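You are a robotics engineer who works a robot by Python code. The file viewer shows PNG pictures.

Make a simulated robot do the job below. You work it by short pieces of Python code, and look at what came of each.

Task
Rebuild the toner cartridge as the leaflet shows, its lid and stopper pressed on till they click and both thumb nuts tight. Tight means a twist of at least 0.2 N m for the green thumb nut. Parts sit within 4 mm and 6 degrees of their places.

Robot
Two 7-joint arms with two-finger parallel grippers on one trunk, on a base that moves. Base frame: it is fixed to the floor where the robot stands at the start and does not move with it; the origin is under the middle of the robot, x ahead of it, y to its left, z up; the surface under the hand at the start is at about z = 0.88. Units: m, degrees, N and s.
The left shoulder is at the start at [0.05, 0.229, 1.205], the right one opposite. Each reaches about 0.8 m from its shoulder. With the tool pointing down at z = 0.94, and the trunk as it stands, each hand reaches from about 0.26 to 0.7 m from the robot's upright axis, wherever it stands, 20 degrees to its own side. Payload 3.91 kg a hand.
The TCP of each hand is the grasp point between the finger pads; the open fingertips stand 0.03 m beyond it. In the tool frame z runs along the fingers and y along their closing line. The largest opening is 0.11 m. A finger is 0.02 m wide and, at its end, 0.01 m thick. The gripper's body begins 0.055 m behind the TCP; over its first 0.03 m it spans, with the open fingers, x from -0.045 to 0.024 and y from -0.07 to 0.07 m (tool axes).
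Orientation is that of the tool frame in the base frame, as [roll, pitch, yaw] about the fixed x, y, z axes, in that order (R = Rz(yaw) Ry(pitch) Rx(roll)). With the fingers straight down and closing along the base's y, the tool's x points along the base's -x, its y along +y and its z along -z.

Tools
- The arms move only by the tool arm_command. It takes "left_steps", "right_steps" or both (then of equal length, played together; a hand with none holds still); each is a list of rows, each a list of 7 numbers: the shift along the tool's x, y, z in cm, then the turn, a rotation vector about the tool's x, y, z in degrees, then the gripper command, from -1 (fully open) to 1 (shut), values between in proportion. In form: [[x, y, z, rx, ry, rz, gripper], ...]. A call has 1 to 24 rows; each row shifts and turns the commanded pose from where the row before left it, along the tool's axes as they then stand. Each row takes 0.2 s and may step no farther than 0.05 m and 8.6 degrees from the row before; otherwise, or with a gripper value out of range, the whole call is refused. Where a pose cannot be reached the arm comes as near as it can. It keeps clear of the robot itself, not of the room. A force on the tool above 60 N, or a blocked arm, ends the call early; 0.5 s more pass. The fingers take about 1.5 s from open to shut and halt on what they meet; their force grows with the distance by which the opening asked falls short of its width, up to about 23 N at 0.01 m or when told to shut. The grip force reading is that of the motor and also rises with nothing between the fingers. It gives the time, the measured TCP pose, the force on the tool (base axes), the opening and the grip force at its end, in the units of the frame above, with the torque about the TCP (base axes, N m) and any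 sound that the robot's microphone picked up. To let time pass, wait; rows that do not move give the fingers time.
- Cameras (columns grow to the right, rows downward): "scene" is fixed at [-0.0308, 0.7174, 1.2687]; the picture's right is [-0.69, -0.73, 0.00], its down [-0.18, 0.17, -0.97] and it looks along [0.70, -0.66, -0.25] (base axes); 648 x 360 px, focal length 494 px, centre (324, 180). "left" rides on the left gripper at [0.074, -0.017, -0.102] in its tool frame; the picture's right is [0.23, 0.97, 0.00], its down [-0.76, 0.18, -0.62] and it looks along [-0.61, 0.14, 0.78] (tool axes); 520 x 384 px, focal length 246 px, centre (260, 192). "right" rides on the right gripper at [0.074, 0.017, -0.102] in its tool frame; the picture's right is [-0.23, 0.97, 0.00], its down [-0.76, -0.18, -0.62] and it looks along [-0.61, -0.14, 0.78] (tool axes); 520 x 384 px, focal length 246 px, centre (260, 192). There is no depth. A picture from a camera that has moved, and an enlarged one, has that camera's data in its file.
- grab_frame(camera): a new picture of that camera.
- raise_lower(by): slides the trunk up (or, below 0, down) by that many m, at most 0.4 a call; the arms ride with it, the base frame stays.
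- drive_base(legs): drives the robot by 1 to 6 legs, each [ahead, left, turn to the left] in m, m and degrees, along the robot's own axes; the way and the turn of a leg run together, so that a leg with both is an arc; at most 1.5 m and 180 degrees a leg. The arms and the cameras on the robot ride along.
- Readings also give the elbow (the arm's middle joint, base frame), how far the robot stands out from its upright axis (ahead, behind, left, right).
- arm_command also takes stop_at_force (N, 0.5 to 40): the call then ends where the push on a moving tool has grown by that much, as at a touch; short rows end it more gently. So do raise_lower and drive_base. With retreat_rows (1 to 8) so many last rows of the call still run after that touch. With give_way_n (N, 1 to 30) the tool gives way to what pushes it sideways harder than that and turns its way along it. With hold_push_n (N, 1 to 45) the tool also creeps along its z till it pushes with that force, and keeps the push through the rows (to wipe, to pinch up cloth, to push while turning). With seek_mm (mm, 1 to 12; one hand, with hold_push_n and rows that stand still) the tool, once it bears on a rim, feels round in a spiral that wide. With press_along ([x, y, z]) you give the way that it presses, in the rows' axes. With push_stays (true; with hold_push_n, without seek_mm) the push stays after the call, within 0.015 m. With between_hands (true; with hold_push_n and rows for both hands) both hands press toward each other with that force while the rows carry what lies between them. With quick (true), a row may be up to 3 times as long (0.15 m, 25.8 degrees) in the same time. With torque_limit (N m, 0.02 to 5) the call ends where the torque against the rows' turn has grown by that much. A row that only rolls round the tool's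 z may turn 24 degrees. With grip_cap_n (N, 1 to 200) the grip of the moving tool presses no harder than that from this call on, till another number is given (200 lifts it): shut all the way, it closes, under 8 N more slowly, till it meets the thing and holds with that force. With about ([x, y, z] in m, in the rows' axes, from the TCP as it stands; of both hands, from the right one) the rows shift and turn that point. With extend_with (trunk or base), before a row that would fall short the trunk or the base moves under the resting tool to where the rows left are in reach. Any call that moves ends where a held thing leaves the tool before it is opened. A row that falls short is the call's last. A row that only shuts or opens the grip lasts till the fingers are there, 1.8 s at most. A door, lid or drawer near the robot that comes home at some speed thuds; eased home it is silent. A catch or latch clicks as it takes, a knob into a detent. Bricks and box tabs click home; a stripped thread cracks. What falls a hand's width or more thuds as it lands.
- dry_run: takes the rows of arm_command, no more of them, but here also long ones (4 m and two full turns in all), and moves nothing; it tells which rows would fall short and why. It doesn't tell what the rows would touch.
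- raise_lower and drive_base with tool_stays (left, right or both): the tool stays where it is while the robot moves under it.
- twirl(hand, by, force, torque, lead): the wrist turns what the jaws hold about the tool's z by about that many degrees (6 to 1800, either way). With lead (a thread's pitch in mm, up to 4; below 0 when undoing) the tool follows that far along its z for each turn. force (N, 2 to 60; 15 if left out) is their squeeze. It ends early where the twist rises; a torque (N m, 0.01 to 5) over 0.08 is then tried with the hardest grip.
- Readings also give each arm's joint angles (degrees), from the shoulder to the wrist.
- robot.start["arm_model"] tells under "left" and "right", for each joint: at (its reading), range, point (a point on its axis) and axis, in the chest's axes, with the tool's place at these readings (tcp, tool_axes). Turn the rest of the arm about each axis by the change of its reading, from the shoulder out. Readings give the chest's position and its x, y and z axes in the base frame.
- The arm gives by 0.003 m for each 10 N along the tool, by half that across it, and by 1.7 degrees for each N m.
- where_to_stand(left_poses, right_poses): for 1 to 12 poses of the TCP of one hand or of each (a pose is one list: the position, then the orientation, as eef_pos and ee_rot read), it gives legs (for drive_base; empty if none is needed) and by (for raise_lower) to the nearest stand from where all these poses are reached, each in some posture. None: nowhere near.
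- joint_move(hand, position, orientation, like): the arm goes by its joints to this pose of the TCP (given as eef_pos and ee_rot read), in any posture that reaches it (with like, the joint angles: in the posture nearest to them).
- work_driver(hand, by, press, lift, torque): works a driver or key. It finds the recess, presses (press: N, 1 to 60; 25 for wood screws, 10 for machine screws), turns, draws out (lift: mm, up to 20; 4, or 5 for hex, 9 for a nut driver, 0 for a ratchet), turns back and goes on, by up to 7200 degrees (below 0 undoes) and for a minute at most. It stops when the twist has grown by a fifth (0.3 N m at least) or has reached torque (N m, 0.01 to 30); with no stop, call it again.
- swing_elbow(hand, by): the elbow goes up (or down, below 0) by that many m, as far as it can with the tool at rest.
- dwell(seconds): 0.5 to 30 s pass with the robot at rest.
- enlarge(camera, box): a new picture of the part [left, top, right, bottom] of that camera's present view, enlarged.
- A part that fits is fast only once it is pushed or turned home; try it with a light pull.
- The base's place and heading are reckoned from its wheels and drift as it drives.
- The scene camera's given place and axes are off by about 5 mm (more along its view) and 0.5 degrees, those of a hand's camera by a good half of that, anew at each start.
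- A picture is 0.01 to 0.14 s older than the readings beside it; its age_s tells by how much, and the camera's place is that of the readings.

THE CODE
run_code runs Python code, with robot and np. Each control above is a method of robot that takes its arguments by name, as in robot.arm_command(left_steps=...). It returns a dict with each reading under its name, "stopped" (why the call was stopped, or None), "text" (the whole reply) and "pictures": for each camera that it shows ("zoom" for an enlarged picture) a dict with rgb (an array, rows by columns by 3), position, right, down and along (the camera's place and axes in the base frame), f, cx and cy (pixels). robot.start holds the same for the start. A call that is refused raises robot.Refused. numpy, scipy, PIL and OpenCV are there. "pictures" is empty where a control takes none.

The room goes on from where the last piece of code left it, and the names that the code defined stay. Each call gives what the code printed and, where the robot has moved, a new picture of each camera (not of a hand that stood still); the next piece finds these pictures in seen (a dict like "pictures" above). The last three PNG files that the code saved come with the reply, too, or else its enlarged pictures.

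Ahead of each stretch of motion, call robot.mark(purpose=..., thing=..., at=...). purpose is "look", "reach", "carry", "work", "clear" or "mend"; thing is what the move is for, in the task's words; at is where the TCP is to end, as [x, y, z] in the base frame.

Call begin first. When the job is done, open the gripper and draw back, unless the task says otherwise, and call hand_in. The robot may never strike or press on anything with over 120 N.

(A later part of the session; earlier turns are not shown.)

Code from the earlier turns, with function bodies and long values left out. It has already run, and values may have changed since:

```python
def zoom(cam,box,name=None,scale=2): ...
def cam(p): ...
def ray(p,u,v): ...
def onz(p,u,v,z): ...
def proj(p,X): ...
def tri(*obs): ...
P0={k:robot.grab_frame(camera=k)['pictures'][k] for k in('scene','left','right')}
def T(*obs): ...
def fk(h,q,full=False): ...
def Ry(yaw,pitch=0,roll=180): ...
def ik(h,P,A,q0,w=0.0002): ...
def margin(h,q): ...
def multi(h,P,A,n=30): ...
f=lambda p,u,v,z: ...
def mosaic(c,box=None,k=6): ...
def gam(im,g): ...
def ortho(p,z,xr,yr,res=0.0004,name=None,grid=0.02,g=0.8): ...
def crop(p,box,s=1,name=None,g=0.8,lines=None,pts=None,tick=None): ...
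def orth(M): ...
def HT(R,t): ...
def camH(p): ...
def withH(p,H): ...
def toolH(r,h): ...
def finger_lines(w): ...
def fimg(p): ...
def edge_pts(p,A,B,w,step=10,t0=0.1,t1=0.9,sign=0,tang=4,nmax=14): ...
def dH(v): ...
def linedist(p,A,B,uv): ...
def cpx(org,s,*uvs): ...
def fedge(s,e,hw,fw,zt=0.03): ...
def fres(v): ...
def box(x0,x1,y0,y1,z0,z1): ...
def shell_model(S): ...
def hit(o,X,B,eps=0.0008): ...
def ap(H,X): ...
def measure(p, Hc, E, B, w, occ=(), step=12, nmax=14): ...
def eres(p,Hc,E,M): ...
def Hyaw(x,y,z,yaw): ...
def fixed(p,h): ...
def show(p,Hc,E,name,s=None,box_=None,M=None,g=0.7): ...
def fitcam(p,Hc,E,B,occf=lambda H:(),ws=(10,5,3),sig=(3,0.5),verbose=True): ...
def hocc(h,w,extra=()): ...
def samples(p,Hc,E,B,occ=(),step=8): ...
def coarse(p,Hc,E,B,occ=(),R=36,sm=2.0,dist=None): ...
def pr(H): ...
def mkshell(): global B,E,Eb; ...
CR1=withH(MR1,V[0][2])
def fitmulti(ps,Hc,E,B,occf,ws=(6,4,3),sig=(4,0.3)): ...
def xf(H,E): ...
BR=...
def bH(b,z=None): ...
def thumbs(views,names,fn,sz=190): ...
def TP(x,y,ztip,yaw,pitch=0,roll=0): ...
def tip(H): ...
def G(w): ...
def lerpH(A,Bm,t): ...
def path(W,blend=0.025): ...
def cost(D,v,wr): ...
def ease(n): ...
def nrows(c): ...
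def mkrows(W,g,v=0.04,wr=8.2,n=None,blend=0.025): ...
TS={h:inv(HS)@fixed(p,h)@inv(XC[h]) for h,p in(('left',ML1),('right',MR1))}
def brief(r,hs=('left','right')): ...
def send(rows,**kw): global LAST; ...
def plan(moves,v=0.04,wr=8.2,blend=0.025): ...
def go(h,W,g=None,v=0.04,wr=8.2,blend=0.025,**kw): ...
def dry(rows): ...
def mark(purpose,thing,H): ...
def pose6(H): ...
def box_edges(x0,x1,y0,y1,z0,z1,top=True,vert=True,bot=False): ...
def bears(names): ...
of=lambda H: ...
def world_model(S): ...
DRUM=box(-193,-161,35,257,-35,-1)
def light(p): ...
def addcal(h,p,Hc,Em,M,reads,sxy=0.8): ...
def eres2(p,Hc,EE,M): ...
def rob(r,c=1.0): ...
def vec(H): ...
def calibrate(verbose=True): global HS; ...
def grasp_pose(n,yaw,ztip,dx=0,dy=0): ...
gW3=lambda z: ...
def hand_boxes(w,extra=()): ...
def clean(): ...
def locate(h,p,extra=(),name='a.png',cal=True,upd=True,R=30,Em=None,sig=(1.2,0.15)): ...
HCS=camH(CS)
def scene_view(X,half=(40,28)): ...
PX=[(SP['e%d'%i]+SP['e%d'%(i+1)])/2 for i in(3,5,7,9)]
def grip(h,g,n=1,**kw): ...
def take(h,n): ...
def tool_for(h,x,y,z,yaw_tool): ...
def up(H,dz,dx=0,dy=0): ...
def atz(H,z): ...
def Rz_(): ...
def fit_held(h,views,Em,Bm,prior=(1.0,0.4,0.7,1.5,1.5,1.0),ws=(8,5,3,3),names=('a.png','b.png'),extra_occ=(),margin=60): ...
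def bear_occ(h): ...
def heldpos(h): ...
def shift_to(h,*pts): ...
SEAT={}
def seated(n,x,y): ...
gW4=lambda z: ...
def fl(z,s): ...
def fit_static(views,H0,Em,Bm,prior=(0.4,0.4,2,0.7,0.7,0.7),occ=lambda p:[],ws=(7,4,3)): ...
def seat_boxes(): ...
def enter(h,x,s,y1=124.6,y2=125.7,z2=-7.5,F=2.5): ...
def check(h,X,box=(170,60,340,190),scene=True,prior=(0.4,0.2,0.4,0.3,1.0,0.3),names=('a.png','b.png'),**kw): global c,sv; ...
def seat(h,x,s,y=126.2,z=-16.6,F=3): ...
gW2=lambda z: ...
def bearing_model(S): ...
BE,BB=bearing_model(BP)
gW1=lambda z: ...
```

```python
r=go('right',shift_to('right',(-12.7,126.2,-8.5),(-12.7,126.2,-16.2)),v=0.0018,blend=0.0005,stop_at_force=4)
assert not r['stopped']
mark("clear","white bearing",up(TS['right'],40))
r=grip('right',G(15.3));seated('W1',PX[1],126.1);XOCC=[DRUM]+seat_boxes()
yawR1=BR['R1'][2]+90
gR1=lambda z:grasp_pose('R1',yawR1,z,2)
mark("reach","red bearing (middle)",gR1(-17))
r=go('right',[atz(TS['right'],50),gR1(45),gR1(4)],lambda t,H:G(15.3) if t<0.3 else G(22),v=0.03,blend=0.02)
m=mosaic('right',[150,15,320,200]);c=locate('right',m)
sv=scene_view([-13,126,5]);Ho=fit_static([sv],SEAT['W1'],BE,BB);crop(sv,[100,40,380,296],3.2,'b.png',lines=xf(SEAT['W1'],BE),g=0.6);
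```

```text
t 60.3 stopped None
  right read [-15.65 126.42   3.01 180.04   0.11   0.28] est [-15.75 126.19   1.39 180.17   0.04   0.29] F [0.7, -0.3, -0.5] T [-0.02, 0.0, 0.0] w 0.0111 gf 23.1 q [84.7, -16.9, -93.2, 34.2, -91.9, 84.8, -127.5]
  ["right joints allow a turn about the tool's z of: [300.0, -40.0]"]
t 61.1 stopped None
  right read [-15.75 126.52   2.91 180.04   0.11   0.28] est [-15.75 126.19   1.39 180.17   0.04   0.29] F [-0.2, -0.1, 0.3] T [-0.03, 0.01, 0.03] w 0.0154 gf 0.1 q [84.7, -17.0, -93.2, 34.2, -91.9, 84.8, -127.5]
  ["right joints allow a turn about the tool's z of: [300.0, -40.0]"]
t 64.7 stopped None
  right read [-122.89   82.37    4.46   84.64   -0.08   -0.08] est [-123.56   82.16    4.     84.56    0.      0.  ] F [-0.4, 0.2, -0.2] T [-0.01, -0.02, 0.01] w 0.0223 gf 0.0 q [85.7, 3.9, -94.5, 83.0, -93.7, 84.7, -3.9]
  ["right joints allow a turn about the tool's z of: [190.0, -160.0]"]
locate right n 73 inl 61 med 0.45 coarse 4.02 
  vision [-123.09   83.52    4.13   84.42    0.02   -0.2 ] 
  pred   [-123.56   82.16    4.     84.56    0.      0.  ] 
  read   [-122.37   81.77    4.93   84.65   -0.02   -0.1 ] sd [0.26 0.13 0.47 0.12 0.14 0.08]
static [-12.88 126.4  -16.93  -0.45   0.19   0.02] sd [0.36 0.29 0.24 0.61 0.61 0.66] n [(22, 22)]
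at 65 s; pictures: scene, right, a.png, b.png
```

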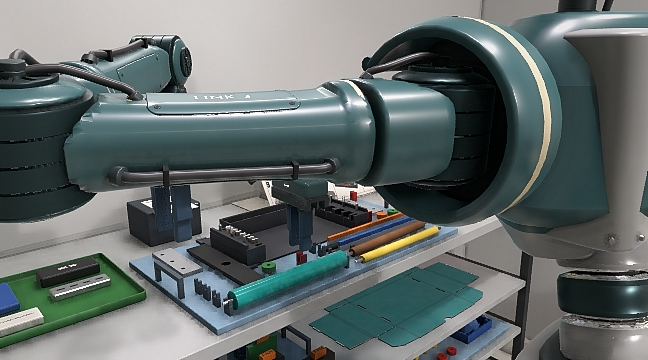

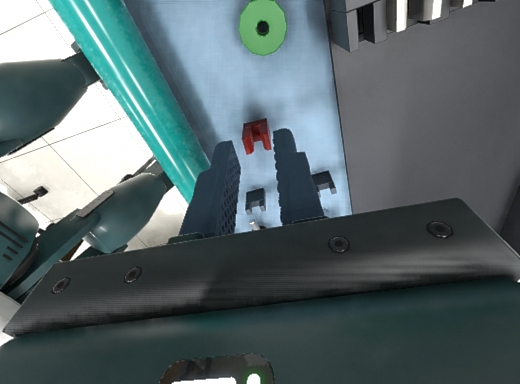

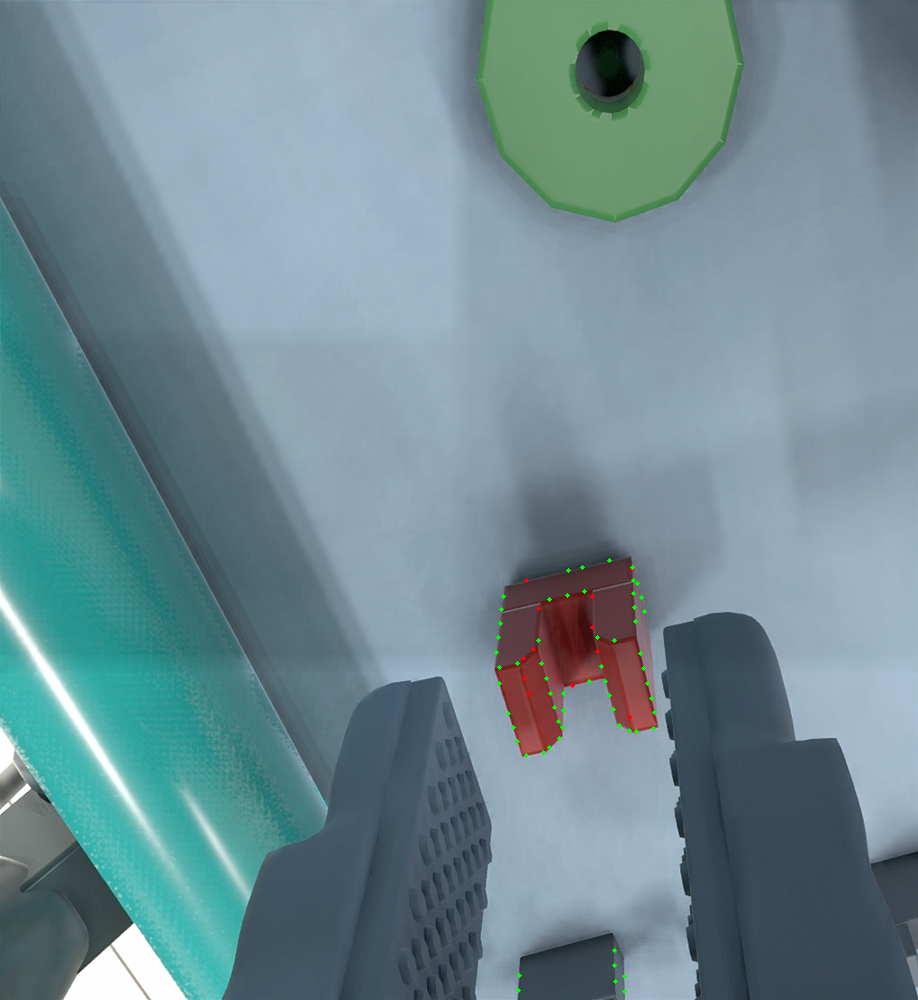

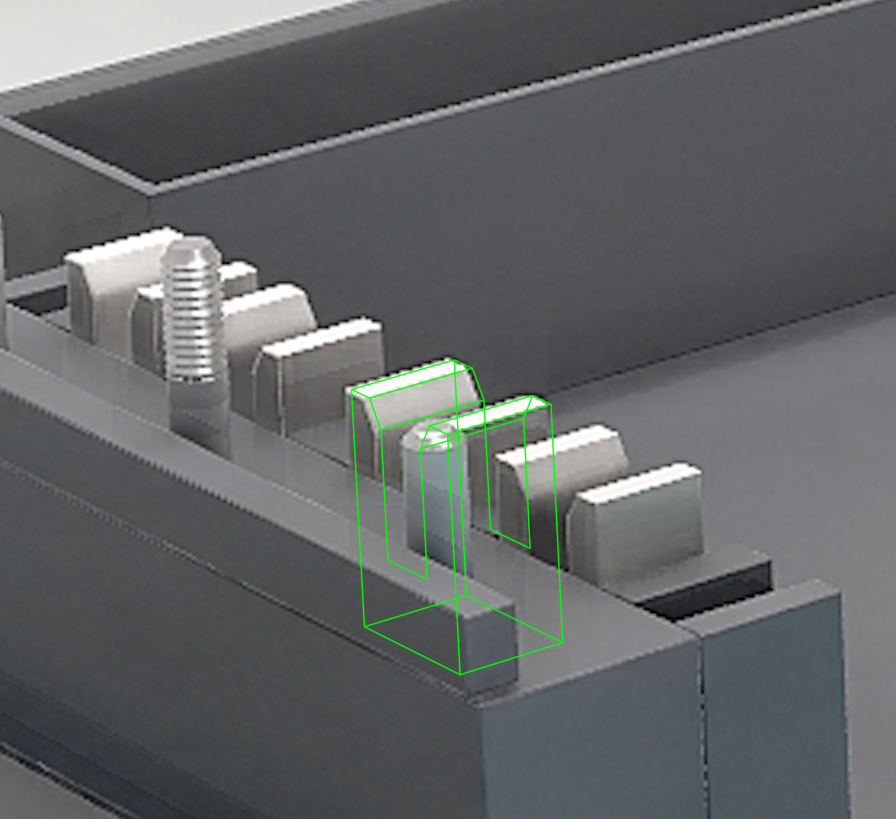

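```python
def pick_carry(h,n,gp,px,s,yaw,ztr=52,mbox=(170,40,350,200),scene=True):
    global r,m,c,sv,Ho
    r=go(h,[gp(-3),gp(-17)],v=0.008,blend=0.004,stop_at_force=4)
    assert not r['stopped']
    take(h,n);r=grip(h,1.0)
    hv=tool_for(h,px,s*124.4,4,yaw)
    mark("carry","red bearing",tool_for(h,px,s*126.1,-17,yaw))
    r=go(h,[atz(TS[h],ztr),atz(hv,ztr),atz(hv,tip(hv)[2]+8),hv],v=0.035,blend=0.02)
    m=mosaic(h,list(mbox));c=locate(h,m,bear_occ(h),name='c.png')
    vs=[c]
    if scene: sv=scene_view([px,s*126,12]);vs.append(sv)
    Ho=fit_held(h,vs,BE,BB,prior=(1.5,0.4,1.5,0.4,2,0.5),ws=(14,8,5,3,3))
pick_carry('right','R1',gR1,PX[0],-1,90,mbox=(200,40,380,200))
```

```text
t 66.1 stopped None
  right read [-122.36   80.68  -16.44   84.74   -0.08   -0.08] est [-123.56   82.16  -17.     84.56    0.      0.  ] F [-0.2, 0.6, 0.2] T [0.0, 0.02, 0.01] w 0.0223 gf 0.1 q [83.9, 4.0, -95.9, 82.6, -95.3, 82.9, -4.2]
  ["right joints allow a turn about the tool's z of: [180.0, -160.0]"]
held [ -2.     0.    48.18 180.     0.    90.  ]
t 66.6 stopped None
  right read [-122.44   80.5   -16.34   84.74    0.42    0.32] est [-123.56   82.16  -17.     84.56    0.      0.  ] F [-0.2, -0.3, 1.0] T [0.02, 0.06, -0.01] w 0.016 gf 23.1 q [83.9, 3.7, -95.9, 82.0, -94.9, 83.3, -4.5]
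  ["right joints allow a turn about the tool's z of: [180.0, -160.0]"]
t 69.3 stopped None
  right read [ -38.02 -123.67   24.68   89.94    0.02    0.31] est [ -39.12 -122.4    22.18   90.      0.      0.  ] F [-0.5, -0.5, 0.3] T [0.0, -0.01, 0.01] w 0.0158 gf 22.9 q [87.2, 32.2, -92.0, 86.1, -92.2, 86.6, -34.8]
  ["right joints allow a turn about the tool's z of: [200.0, -130.0]"]
locate right n 200 inl 179 med 0.6 coarse 4.86 
  vision [ -38.41 -122.69   23.9    90.35   -0.08    0.36] 
  pred   [ -39.12 -122.4    22.18   90.      0.      0.  ] 
  read   [ -37.56 -123.43   24.8    90.1     0.03    0.33] sd [0.1  0.09 0.12 0.07 0.08 0.03]
held dv [ 0.74  0.2   0.2  -0.62 -0.43  0.38] sd [0.09 0.08 0.18 0.2  0.21 0.28] n [(106, 71), (34, 28)] 
  in shell frame [ -38.17 -124.06    5.52   -0.79   -0.7    -0.03]
at 69 s; pictures: scene, right, c.png, a.png, b.png
```

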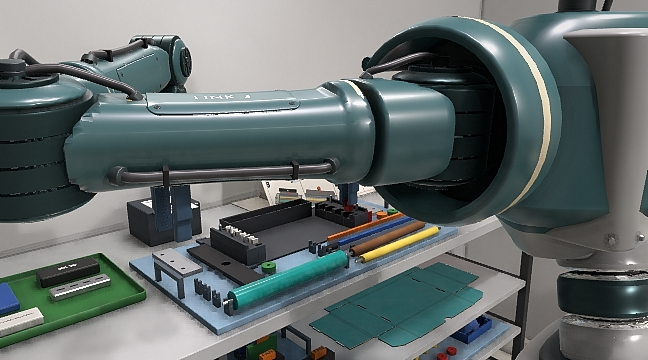

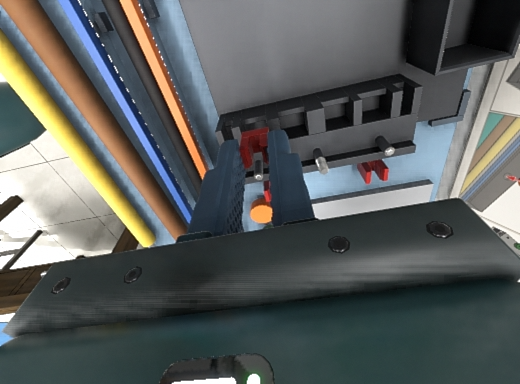

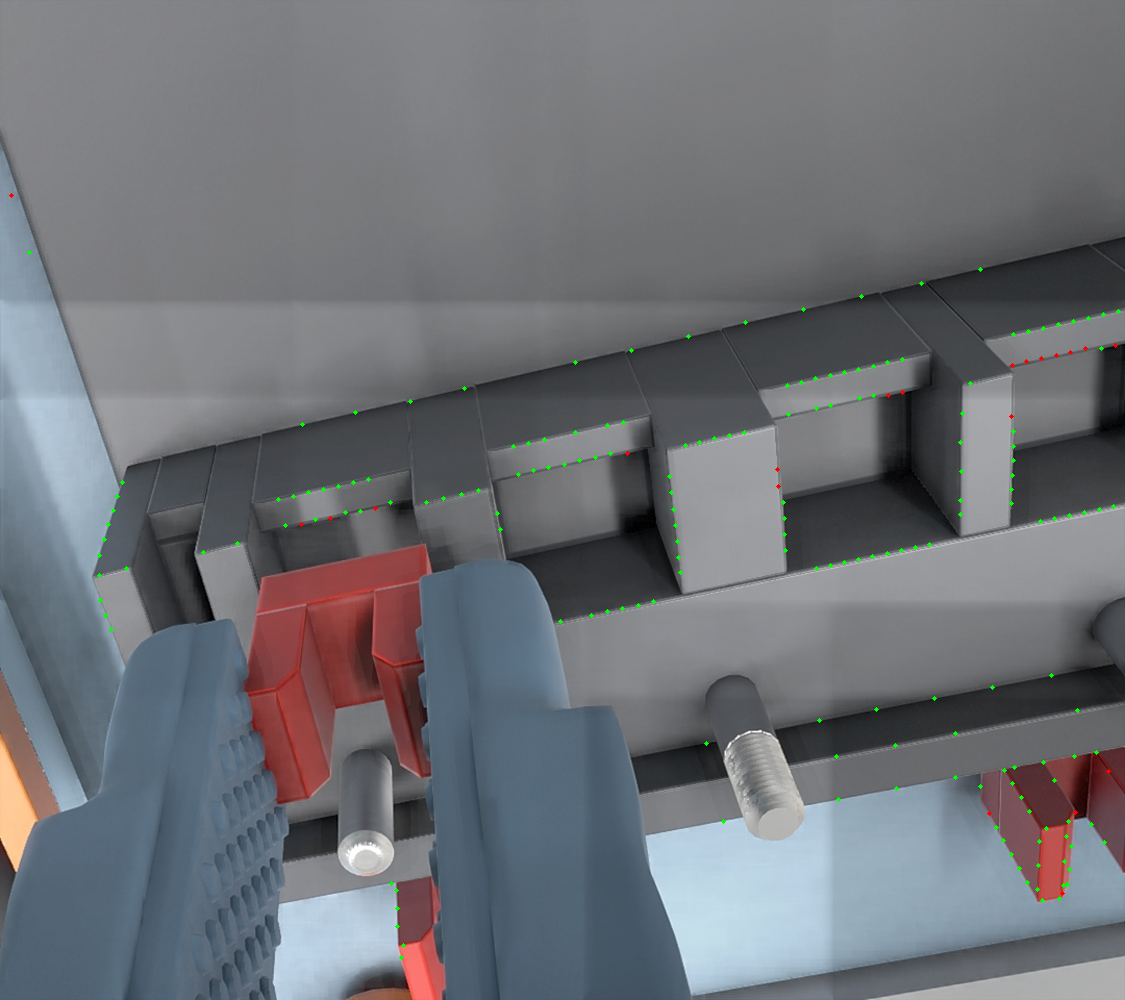

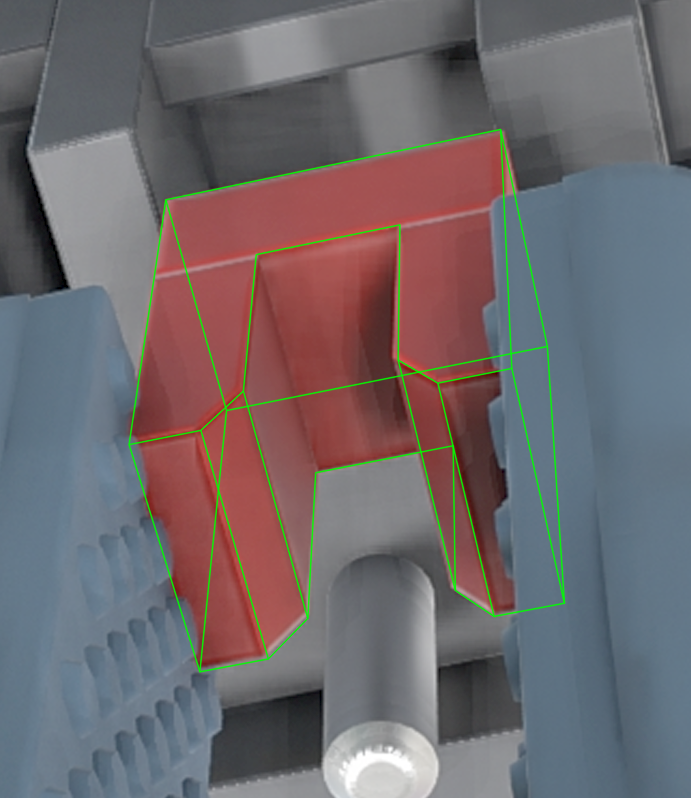

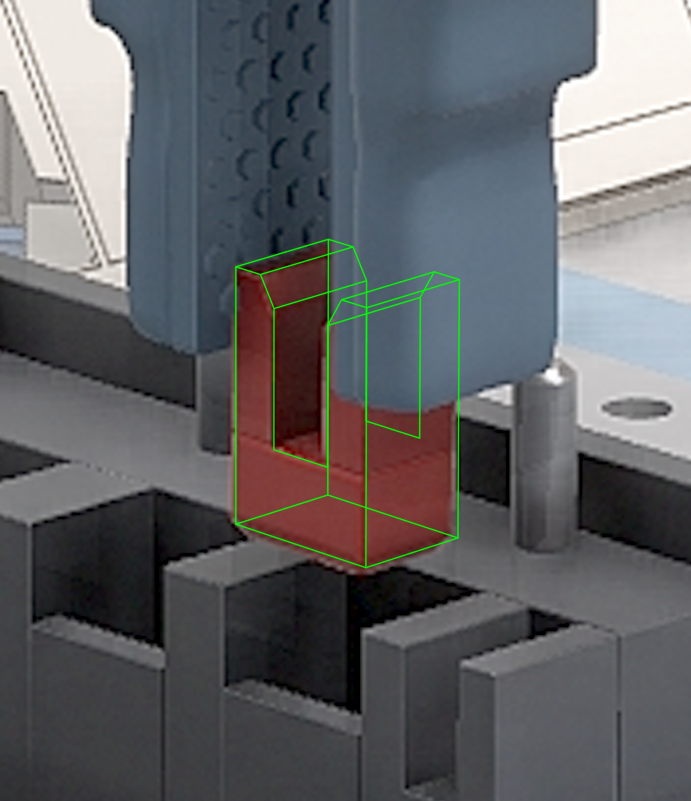

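```python
r=go('right',shift_to('right',(PX[0],-124.6,2.0)),v=0.002,stop_at_force=4)
Ho=check('right',[PX[0],-126,10],box=(200,60,370,190))
```

```text
t 70.0 stopped None
  right read [ -39.53 -122.95   21.78   89.94    0.02    0.21] est [ -39.35 -123.23   20.37   90.35   -0.08    0.36] F [0.1, 0.3, 0.3] T [-0.01, 0.0, 0.01] w 0.0158 gf 23.1 q [86.9, 32.4, -92.1, 86.5, -92.5, 86.2, -34.6]
  ["right joints allow a turn about the tool's z of: [200.0, -130.0]"]
locate right n 161 inl 150 med 0.67 coarse 5.47 
  vision [ -39.55 -123.63   20.01   90.21   -0.02    0.25] 
  pred   [ -39.35 -123.23   20.37   90.35   -0.08    0.36] 
  read   [ -39.31 -123.59   21.57   90.1     0.05    0.17] sd [0.12 0.1  0.13 0.09 0.1  0.04]
held dv [ 0.08  0.11 -0.16 -0.21 -0.15  0.16] sd [0.09 0.07 0.18 0.17 0.21 0.22] n [(104, 80), (27, 22)] 
  in shell frame [ -39.22 -124.88    1.8    -0.83   -0.86   -0.32]
at 70 s; pictures: scene, right, a.png, b.png
```

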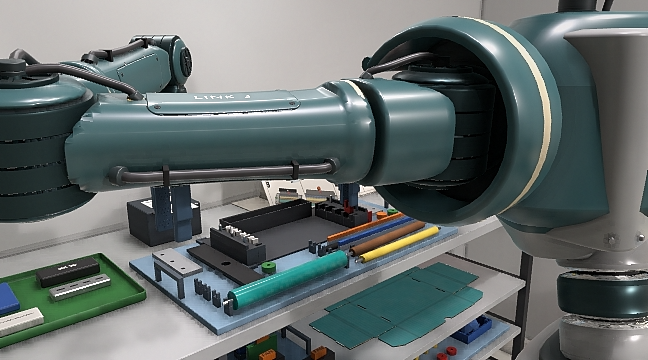

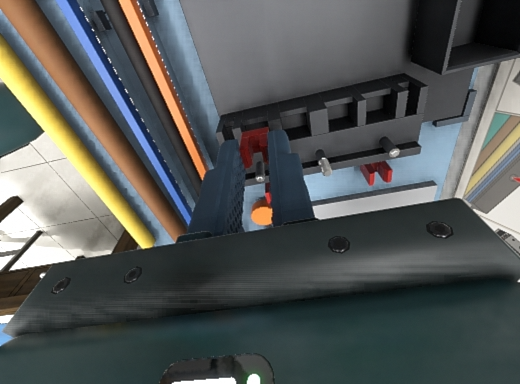

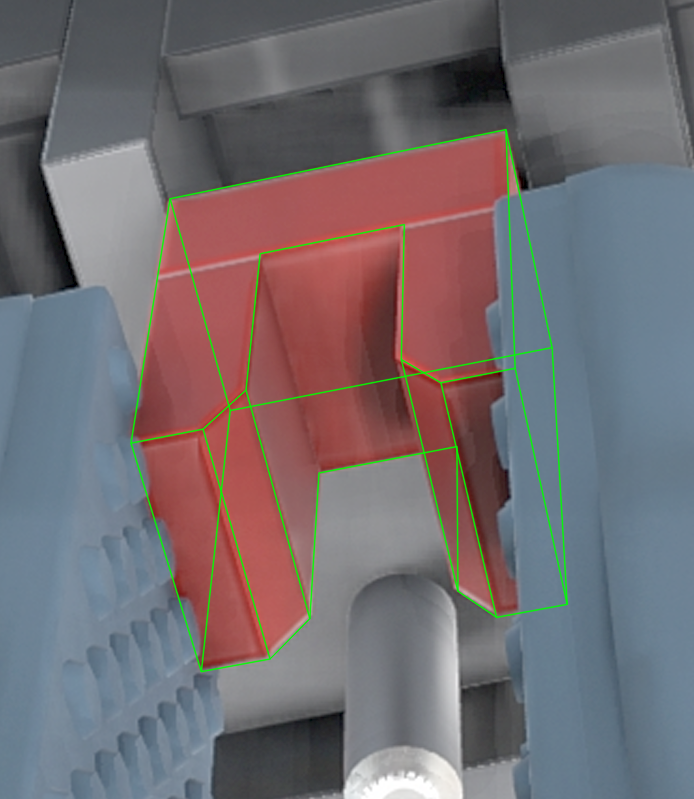

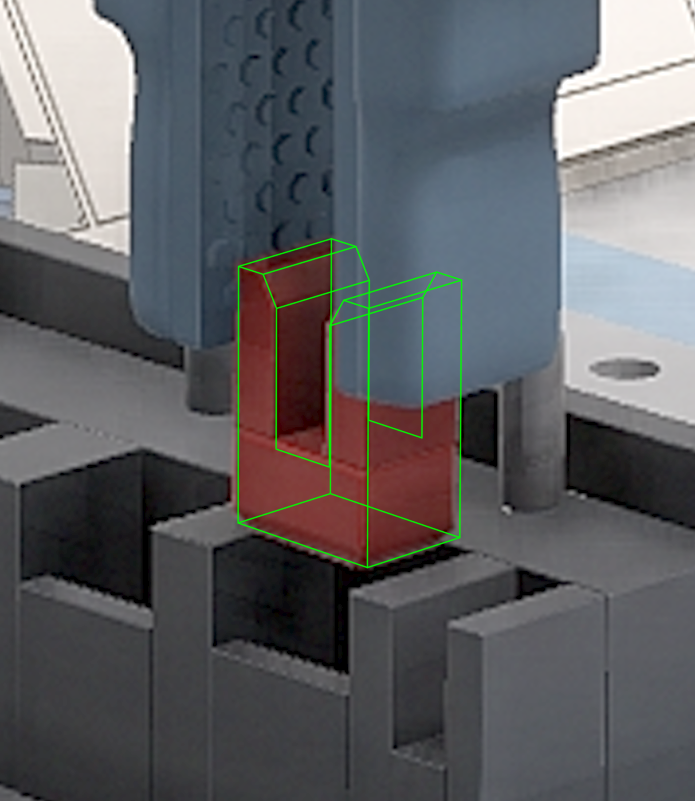

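```python
r=go('right',shift_to('right',(-39.15,-124.9,-1.5),(-39.15,-125.9,-7.5)),v=0.0017,blend=0.0005,stop_at_force=4)
Ho=check('right',[PX[0],-126,5],box=(200,60,370,190))
```

```text
t 71.6 stopped None
  right read [ -39.56 -124.31   13.38   89.94    0.12    0.31] est [ -39.48 -124.64   10.71   90.21   -0.02    0.25] F [-0.3, -0.7, -0.1] T [-0.02, 0.07, -0.02] w 0.0158 gf 22.8 q [86.0, 32.4, -92.5, 86.3, -93.2, 85.4, -34.7]
  ["right joints allow a turn about the tool's z of: [210.0, -130.0]"]
locate right n 130 inl 125 med 0.65 coarse 5.88 
  vision [ -39.68 -123.85   11.34   90.16    0.06    0.32] 
  pred   [ -39.48 -124.64   10.71   90.21   -0.02    0.25] 
  read   [ -39.6  -124.5    12.85   90.04    0.12    0.28] sd [0.11 0.1  0.13 0.1  0.1  0.05]
held dv [ 0.05 -0.02 -0.11 -0.03 -0.01 -0.02] sd [0.09 0.07 0.18 0.17 0.19 0.22] n [(107, 70), (28, 26)] 
  in shell frame [ -39.4  -125.07   -6.77   -0.91   -0.8    -0.35]
at 72 s; pictures: scene, right, a.png, b.png
```

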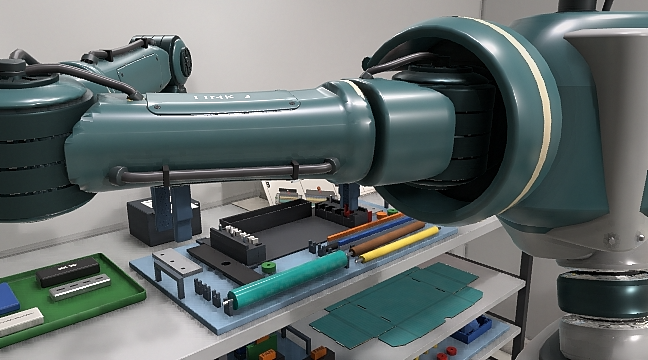

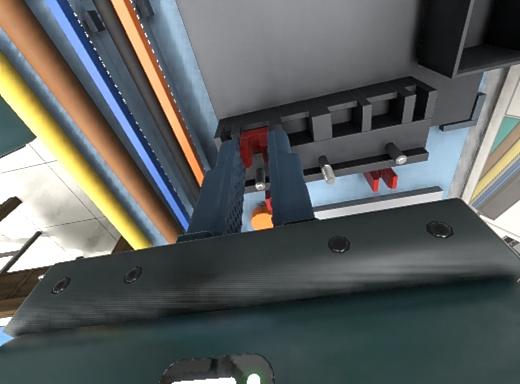

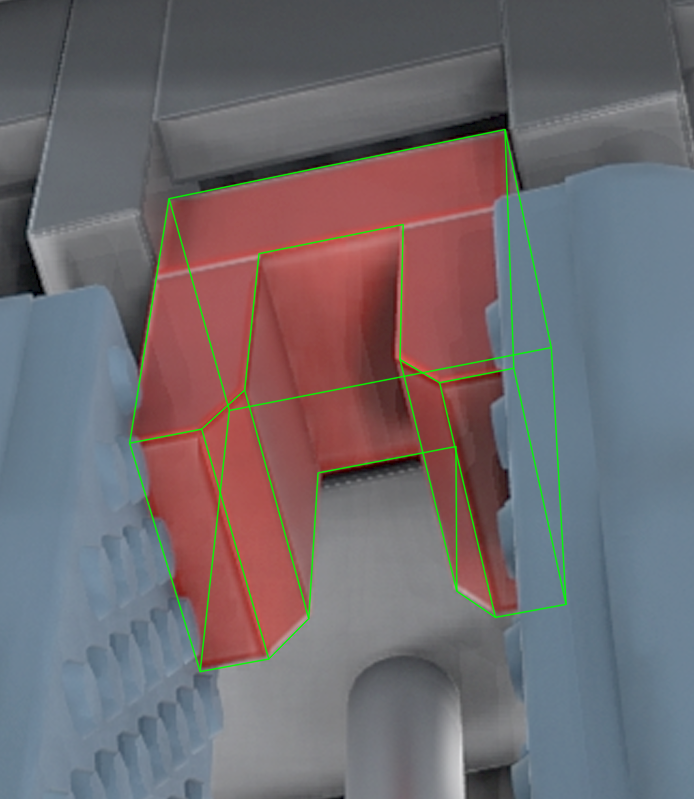

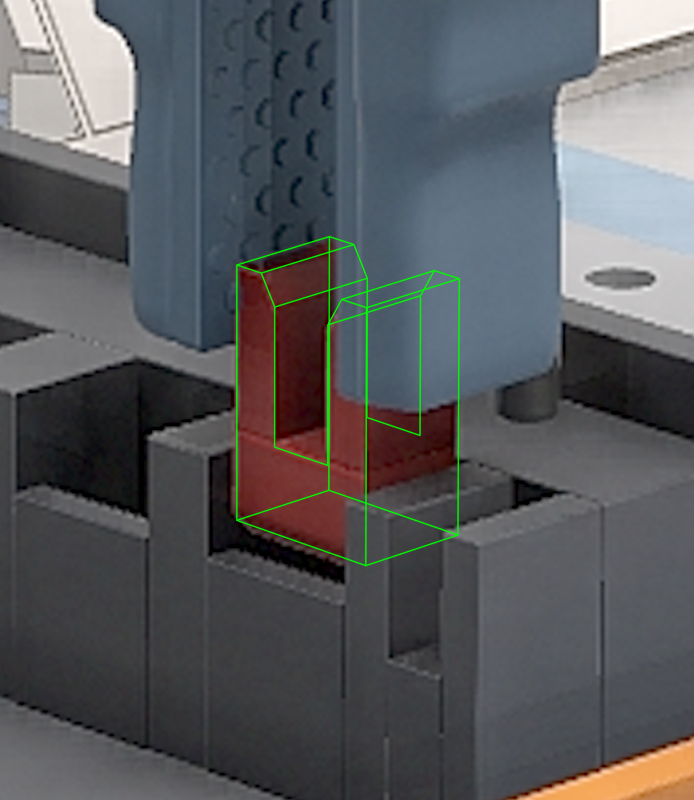

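```python
r=go('right',shift_to('right',(-39.2,-126.2,-8.3),(-39.2,-126.2,-16.3)),v=0.0018,blend=0.0005,stop_at_force=4)
assert not r['stopped']
mark("clear","red bearing",up(TS['right'],40))
r=grip('right',G(21));seated('R1',PX[0],-126.1);XOCC=[DRUM]+seat_boxes()
gR3=lambda z:grasp_pose('R3',90.4,z,1.5)
mark("reach","red bearing (right rear)",gR3(-17))
r=go('right',[atz(TS['right'],45),gR3(45),gR3(4)],lambda t,H:G(21),v=0.03,blend=0.018)
m=mosaic('right',[170,15,420,200]);c=locate('right',m)
sv=scene_view([-39,-126,5]);Ho=fit_static([sv],SEAT['R1'],BE,BB);crop(sv,[100,40,380,296],3.2,'b.png',lines=xf(SEAT['R1'],BE),g=0.6);
crop(CR1,[400,1100,1900,1536],0.85,'c.png');
```

```text
t 73.3 stopped None
  right read [ -39.38 -125.65    1.38   89.94    0.02    0.21] est [ -39.47 -124.98    1.8    90.16    0.06    0.32] F [1.1, 1.0, 0.4] T [0.03, -0.02, 0.02] w 0.0158 gf 22.7 q [85.1, 32.4, -92.9, 86.0, -93.8, 84.5, -35.0]
  ["right joints allow a turn about the tool's z of: [210.0, -130.0]"]
t 73.8 stopped None
  right read [ -39.39 -125.65    0.88   89.94    0.02    0.21] est [ -39.47 -124.98    1.8    90.16    0.06    0.32] F [0.2, -0.6, 1.6] T [0.01, -0.02, -0.02] w 0.021 gf 0.1 q [85.1, 32.4, -92.9, 86.0, -93.9, 84.4, -35.0]
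  ["right joints allow a turn about the tool's z of: [210.0, -130.0]"]
t 75.8 stopped None
  right read [  48.4  -186.67    5.26   89.94    0.12    0.31] est [  47.37 -185.09    4.     90.4     0.      0.  ] F [0.6, 0.2, 0.2] T [-0.03, -0.02, -0.01] w 0.021 gf 0.1 q [85.0, 27.0, -91.2, 58.6, -92.2, 84.9, -57.2]
  ["right joints allow a turn about the tool's z of: [230.0, -110.0]"]
locate right n 160 inl 122 med 0.67 coarse 3.42 
  vision [  47.79 -186.45    3.58   90.15    0.2    -0.02] 
  pred   [  47.37 -185.09    4.     90.4     0.      0.  ] 
  read   [  47.69 -186.82    5.1    90.08    0.13    0.26] sd [0.06 0.09 0.11 0.1  0.08 0.04]
static [ -39.25 -126.24  -16.8    -0.16    0.02   -0.07] sd [0.32 0.32 0.24 0.62 0.58 0.63] n [(38, 34)]
at 76 s; pictures: scene, right, a.png, b.png, c.png
```

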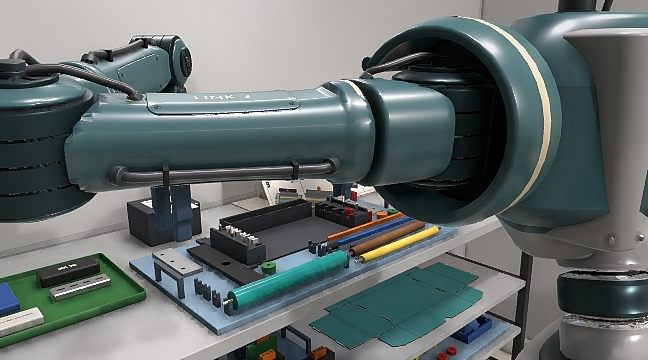

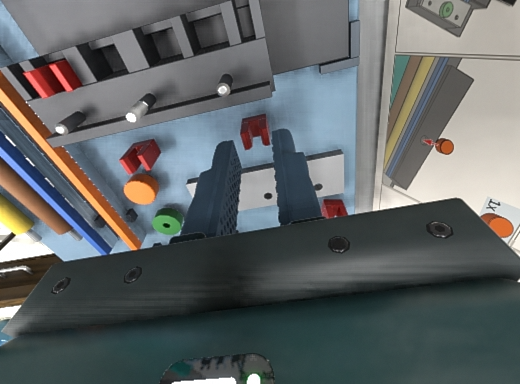

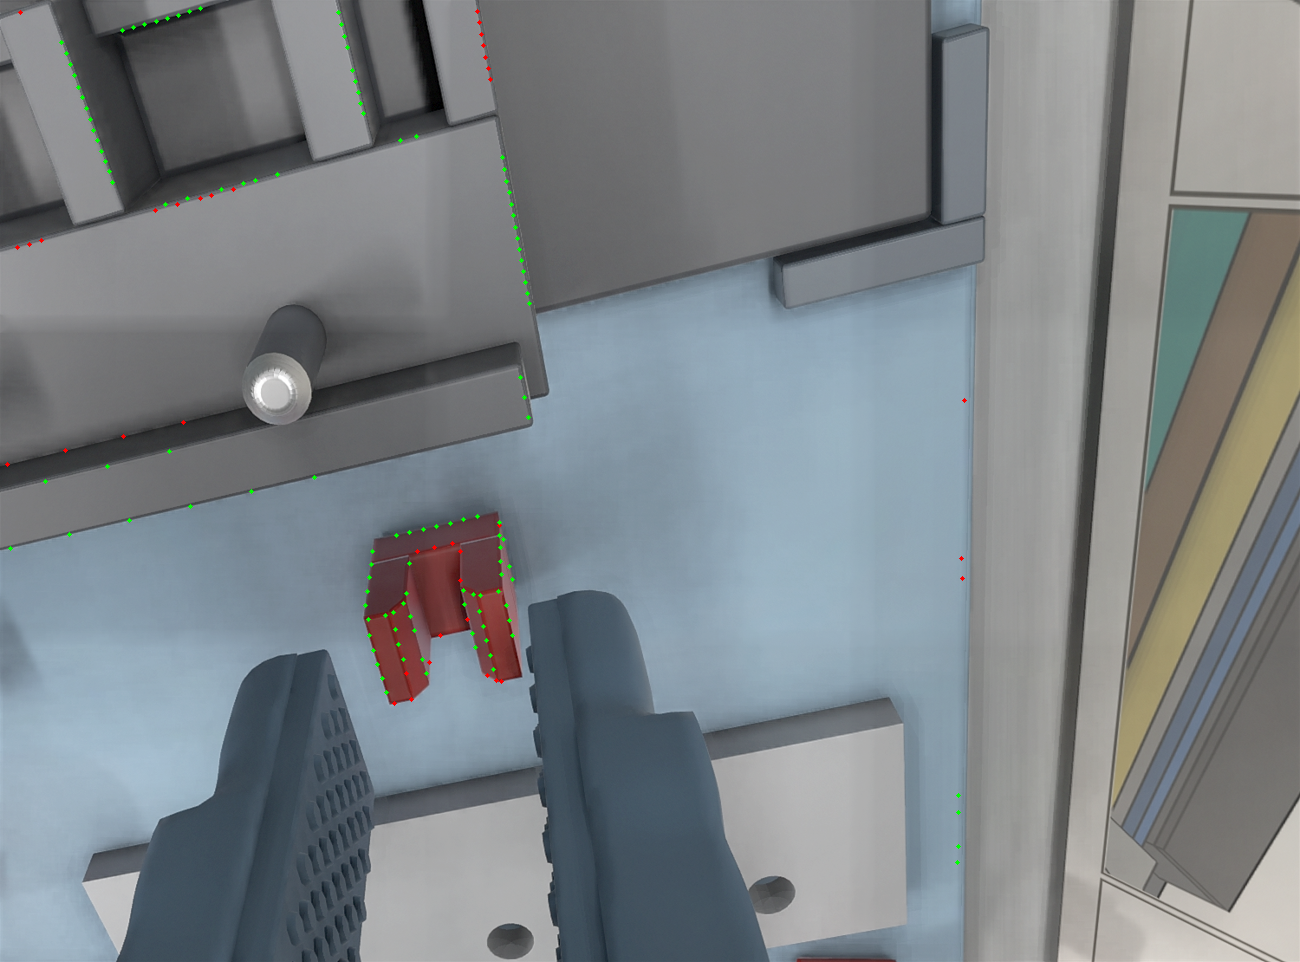

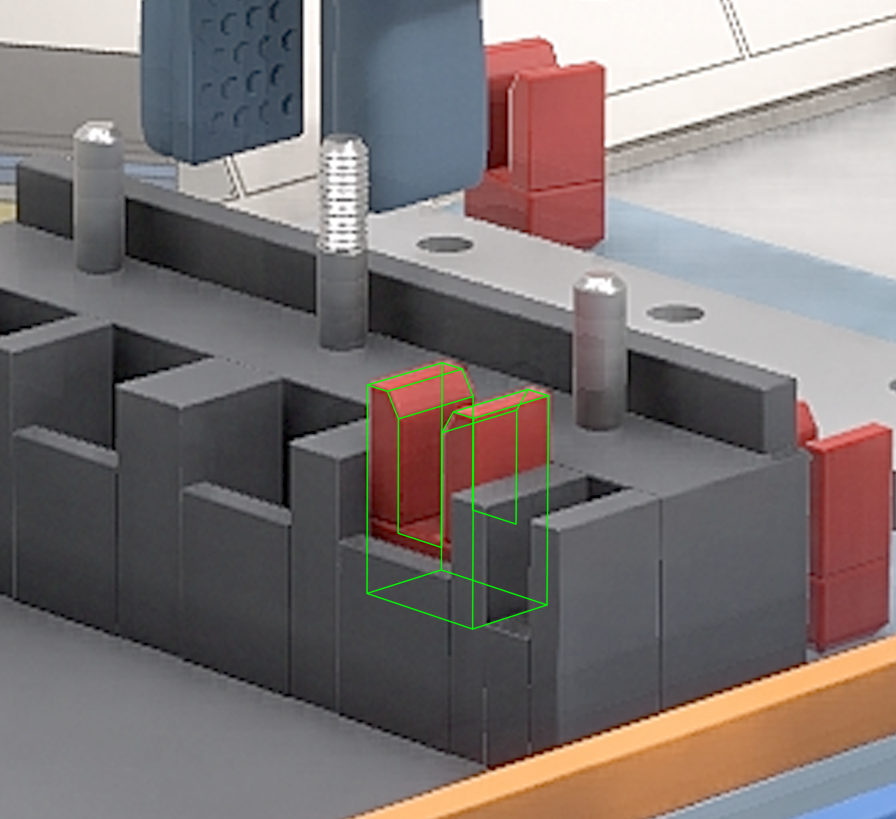

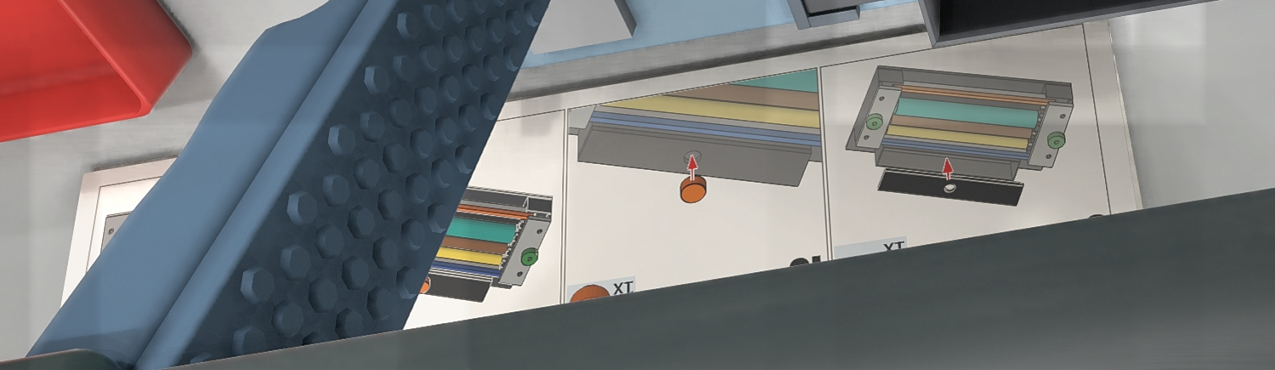

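```python
Sc=withH(P0['scene'],HCS);Rc=withH(seen['right'],camH(c))
print('step10 stopper',tri((Sc,318.75,188.3),(CR1,1215.3,1323.5),(Rc,445,146)))
print('icon',tri((Sc,325.1,172),(Rc,497,224)))
pick_carry('right','R3',gR3,PX[3],-1,90,ztr=56,mbox=(140,40,320,200))
```

```text
step10 stopper (array([ 0.1593, -0.2124, -0.0013]), [0.2, 0.3, 0.4])
icon (array([ 0.1768, -0.2502,  0.0325]), [0.7, 0.7])
t 77.2 stopped None
  right read [  45.17 -185.03  -15.33   90.64   -0.28   -0.09] est [  47.37 -185.09  -17.     90.4     0.      0.  ] F [0.6, 0.2, 0.7] T [0.0, 0.05, 0.02] w 0.021 gf 0.1 q [83.0, 27.1, -91.5, 58.9, -93.0, 82.4, -57.3]
  ["right joints allow a turn about the tool's z of: [230.0, -110.0]"]
held [ -1.5    0.    48.18 180.     0.    90.  ]
t 77.8 stopped None
  right read [  45.17 -185.13  -15.83   90.64   -0.28   -0.09] est [  47.37 -185.09  -17.     90.4     0.      0.  ] F [-0.7, 0.3, 0.4] T [0.0, 0.05, 0.02] w 0.016 gf 23.1 q [82.9, 27.1, -91.5, 58.9, -93.0, 82.4, -57.3]
  ["right joints allow a turn about the tool's z of: [230.0, -110.0]"]
t 79.4 stopped None
  right read [  37.5  -121.22   21.95   90.14   -0.08    0.21] est [  39.05 -122.9    22.18   90.      0.      0.  ] F [-0.7, 0.1, 0.1] T [-0.02, -0.01, 0.01] w 0.016 gf 23.6 q [86.5, 21.1, -90.5, 60.5, -92.2, 87.0, -49.4]
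  ["right joints allow a turn about the tool's z of: [220.0, -120.0]"]
locate right n 137 inl 127 med 0.59 coarse 4.34 
  vision [  37.53 -121.46   22.5    90.14   -0.07    0.3 ] 
  pred   [  39.05 -122.9    22.18   90.      0.      0.  ] 
  read   [  37.68 -121.26   22.88   90.18   -0.05    0.22] sd [0.13 0.11 0.13 0.1  0.11 0.05]
held dv [-0.77 -0.31 -0.9   0.5  -1.1   0.12] sd [0.11 0.09 0.21 0.23 0.21 0.27] n [(104, 73), (27, 22)] 
  in shell frame [  37.25 -123.83    5.23   -1.4     0.44    0.02]
at 79 s; pictures: scene, right, c.png, a.png, b.png
```

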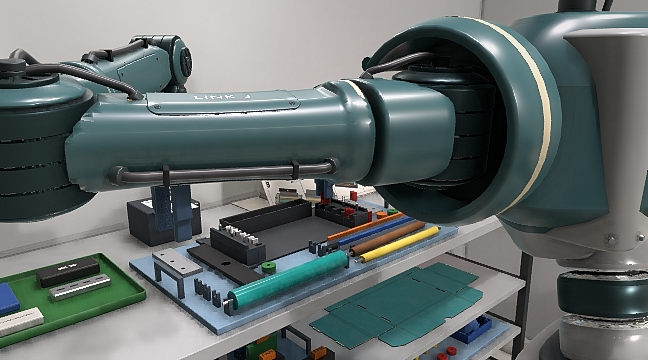

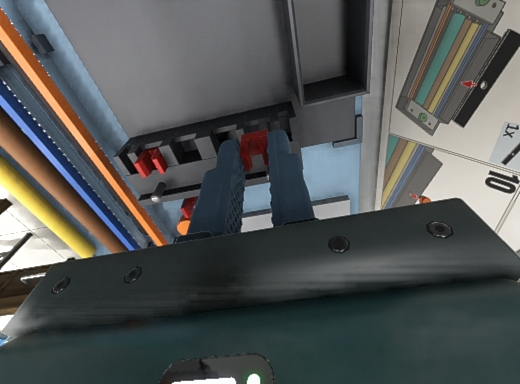

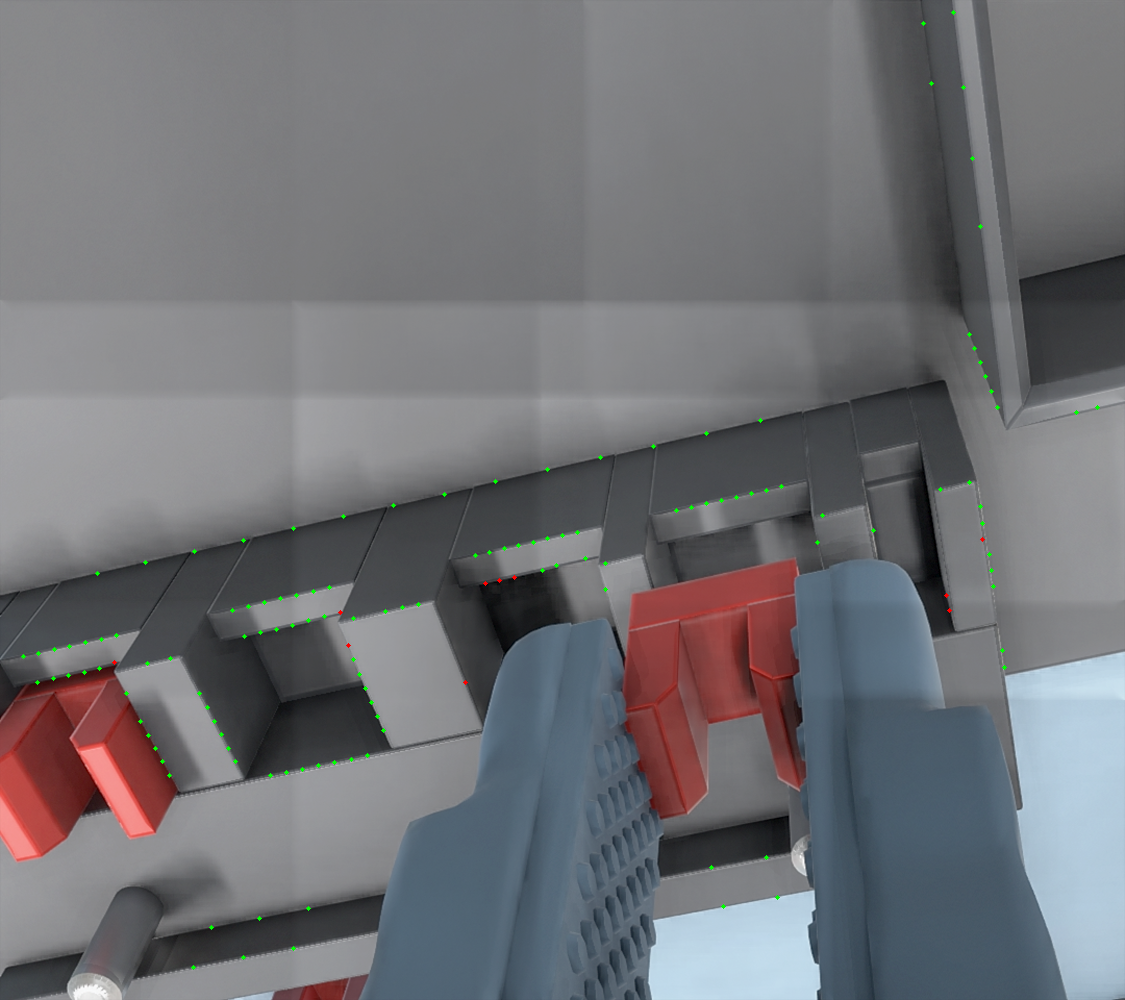

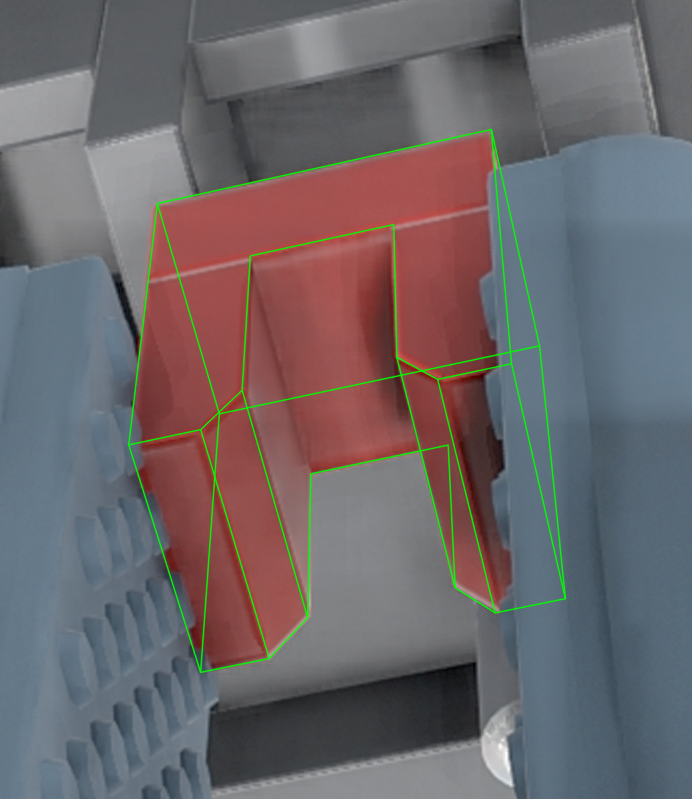

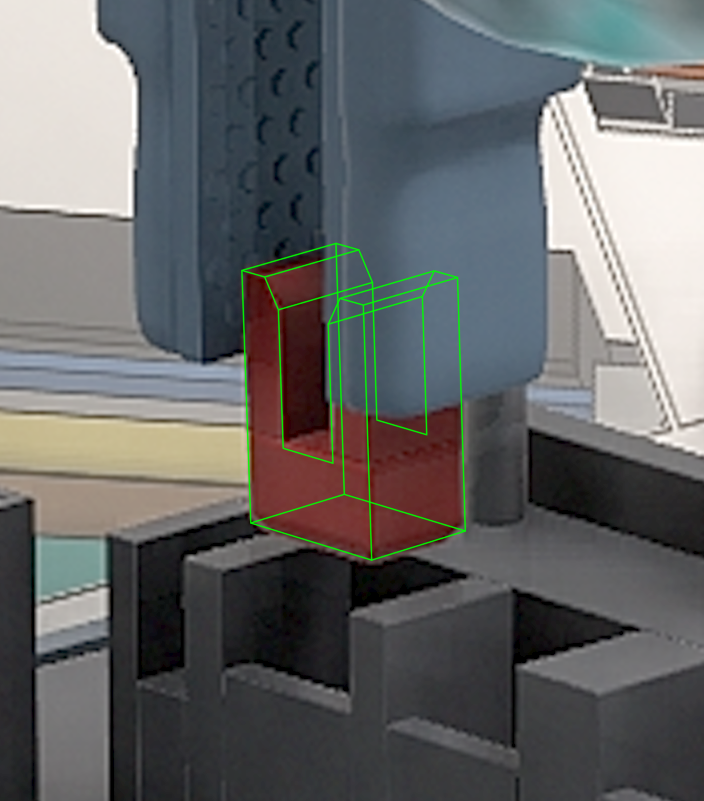

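```python
r=go('right',shift_to('right',(PX[3],-124.6,2.0)),v=0.002,stop_at_force=4)
Ho=check('right',[PX[3],-126,10],box=(160,60,330,190),names=('a.png',None))
```

```text
t 80.2 stopped None
  right read [  39.8  -123.77   19.85   90.04    0.02    0.21] est [  39.34 -122.24   19.27   90.14   -0.07    0.3 ] F [-0.2, -0.3, 0.3] T [0.0, 0.0, 0.0] w 0.016 gf 22.8 q [86.2, 21.0, -90.6, 59.9, -92.3, 86.7, -49.8]
  ["right joints allow a turn about the tool's z of: [220.0, -120.0]"]
locate right n 122 inl 106 med 0.58 coarse 4.35 
  vision [  38.86 -123.19   18.82   90.05   -0.07    0.2 ] 
  pred   [  39.34 -122.24   19.27   90.14   -0.07    0.3 ] 
  read   [  39.86 -123.3    19.86   90.11   -0.02    0.17] sd [0.12 0.11 0.14 0.11 0.11 0.06]
held dv [ 0.   -0.01 -0.01  0.16  0.11  0.09] sd [0.1  0.08 0.19 0.2  0.22 0.23] n [(101, 79), (27, 21)] 
  in shell frame [  38.57 -125.52    1.56   -1.19    0.59   -0.16]
at 80 s; pictures: scene, right, a.png
```

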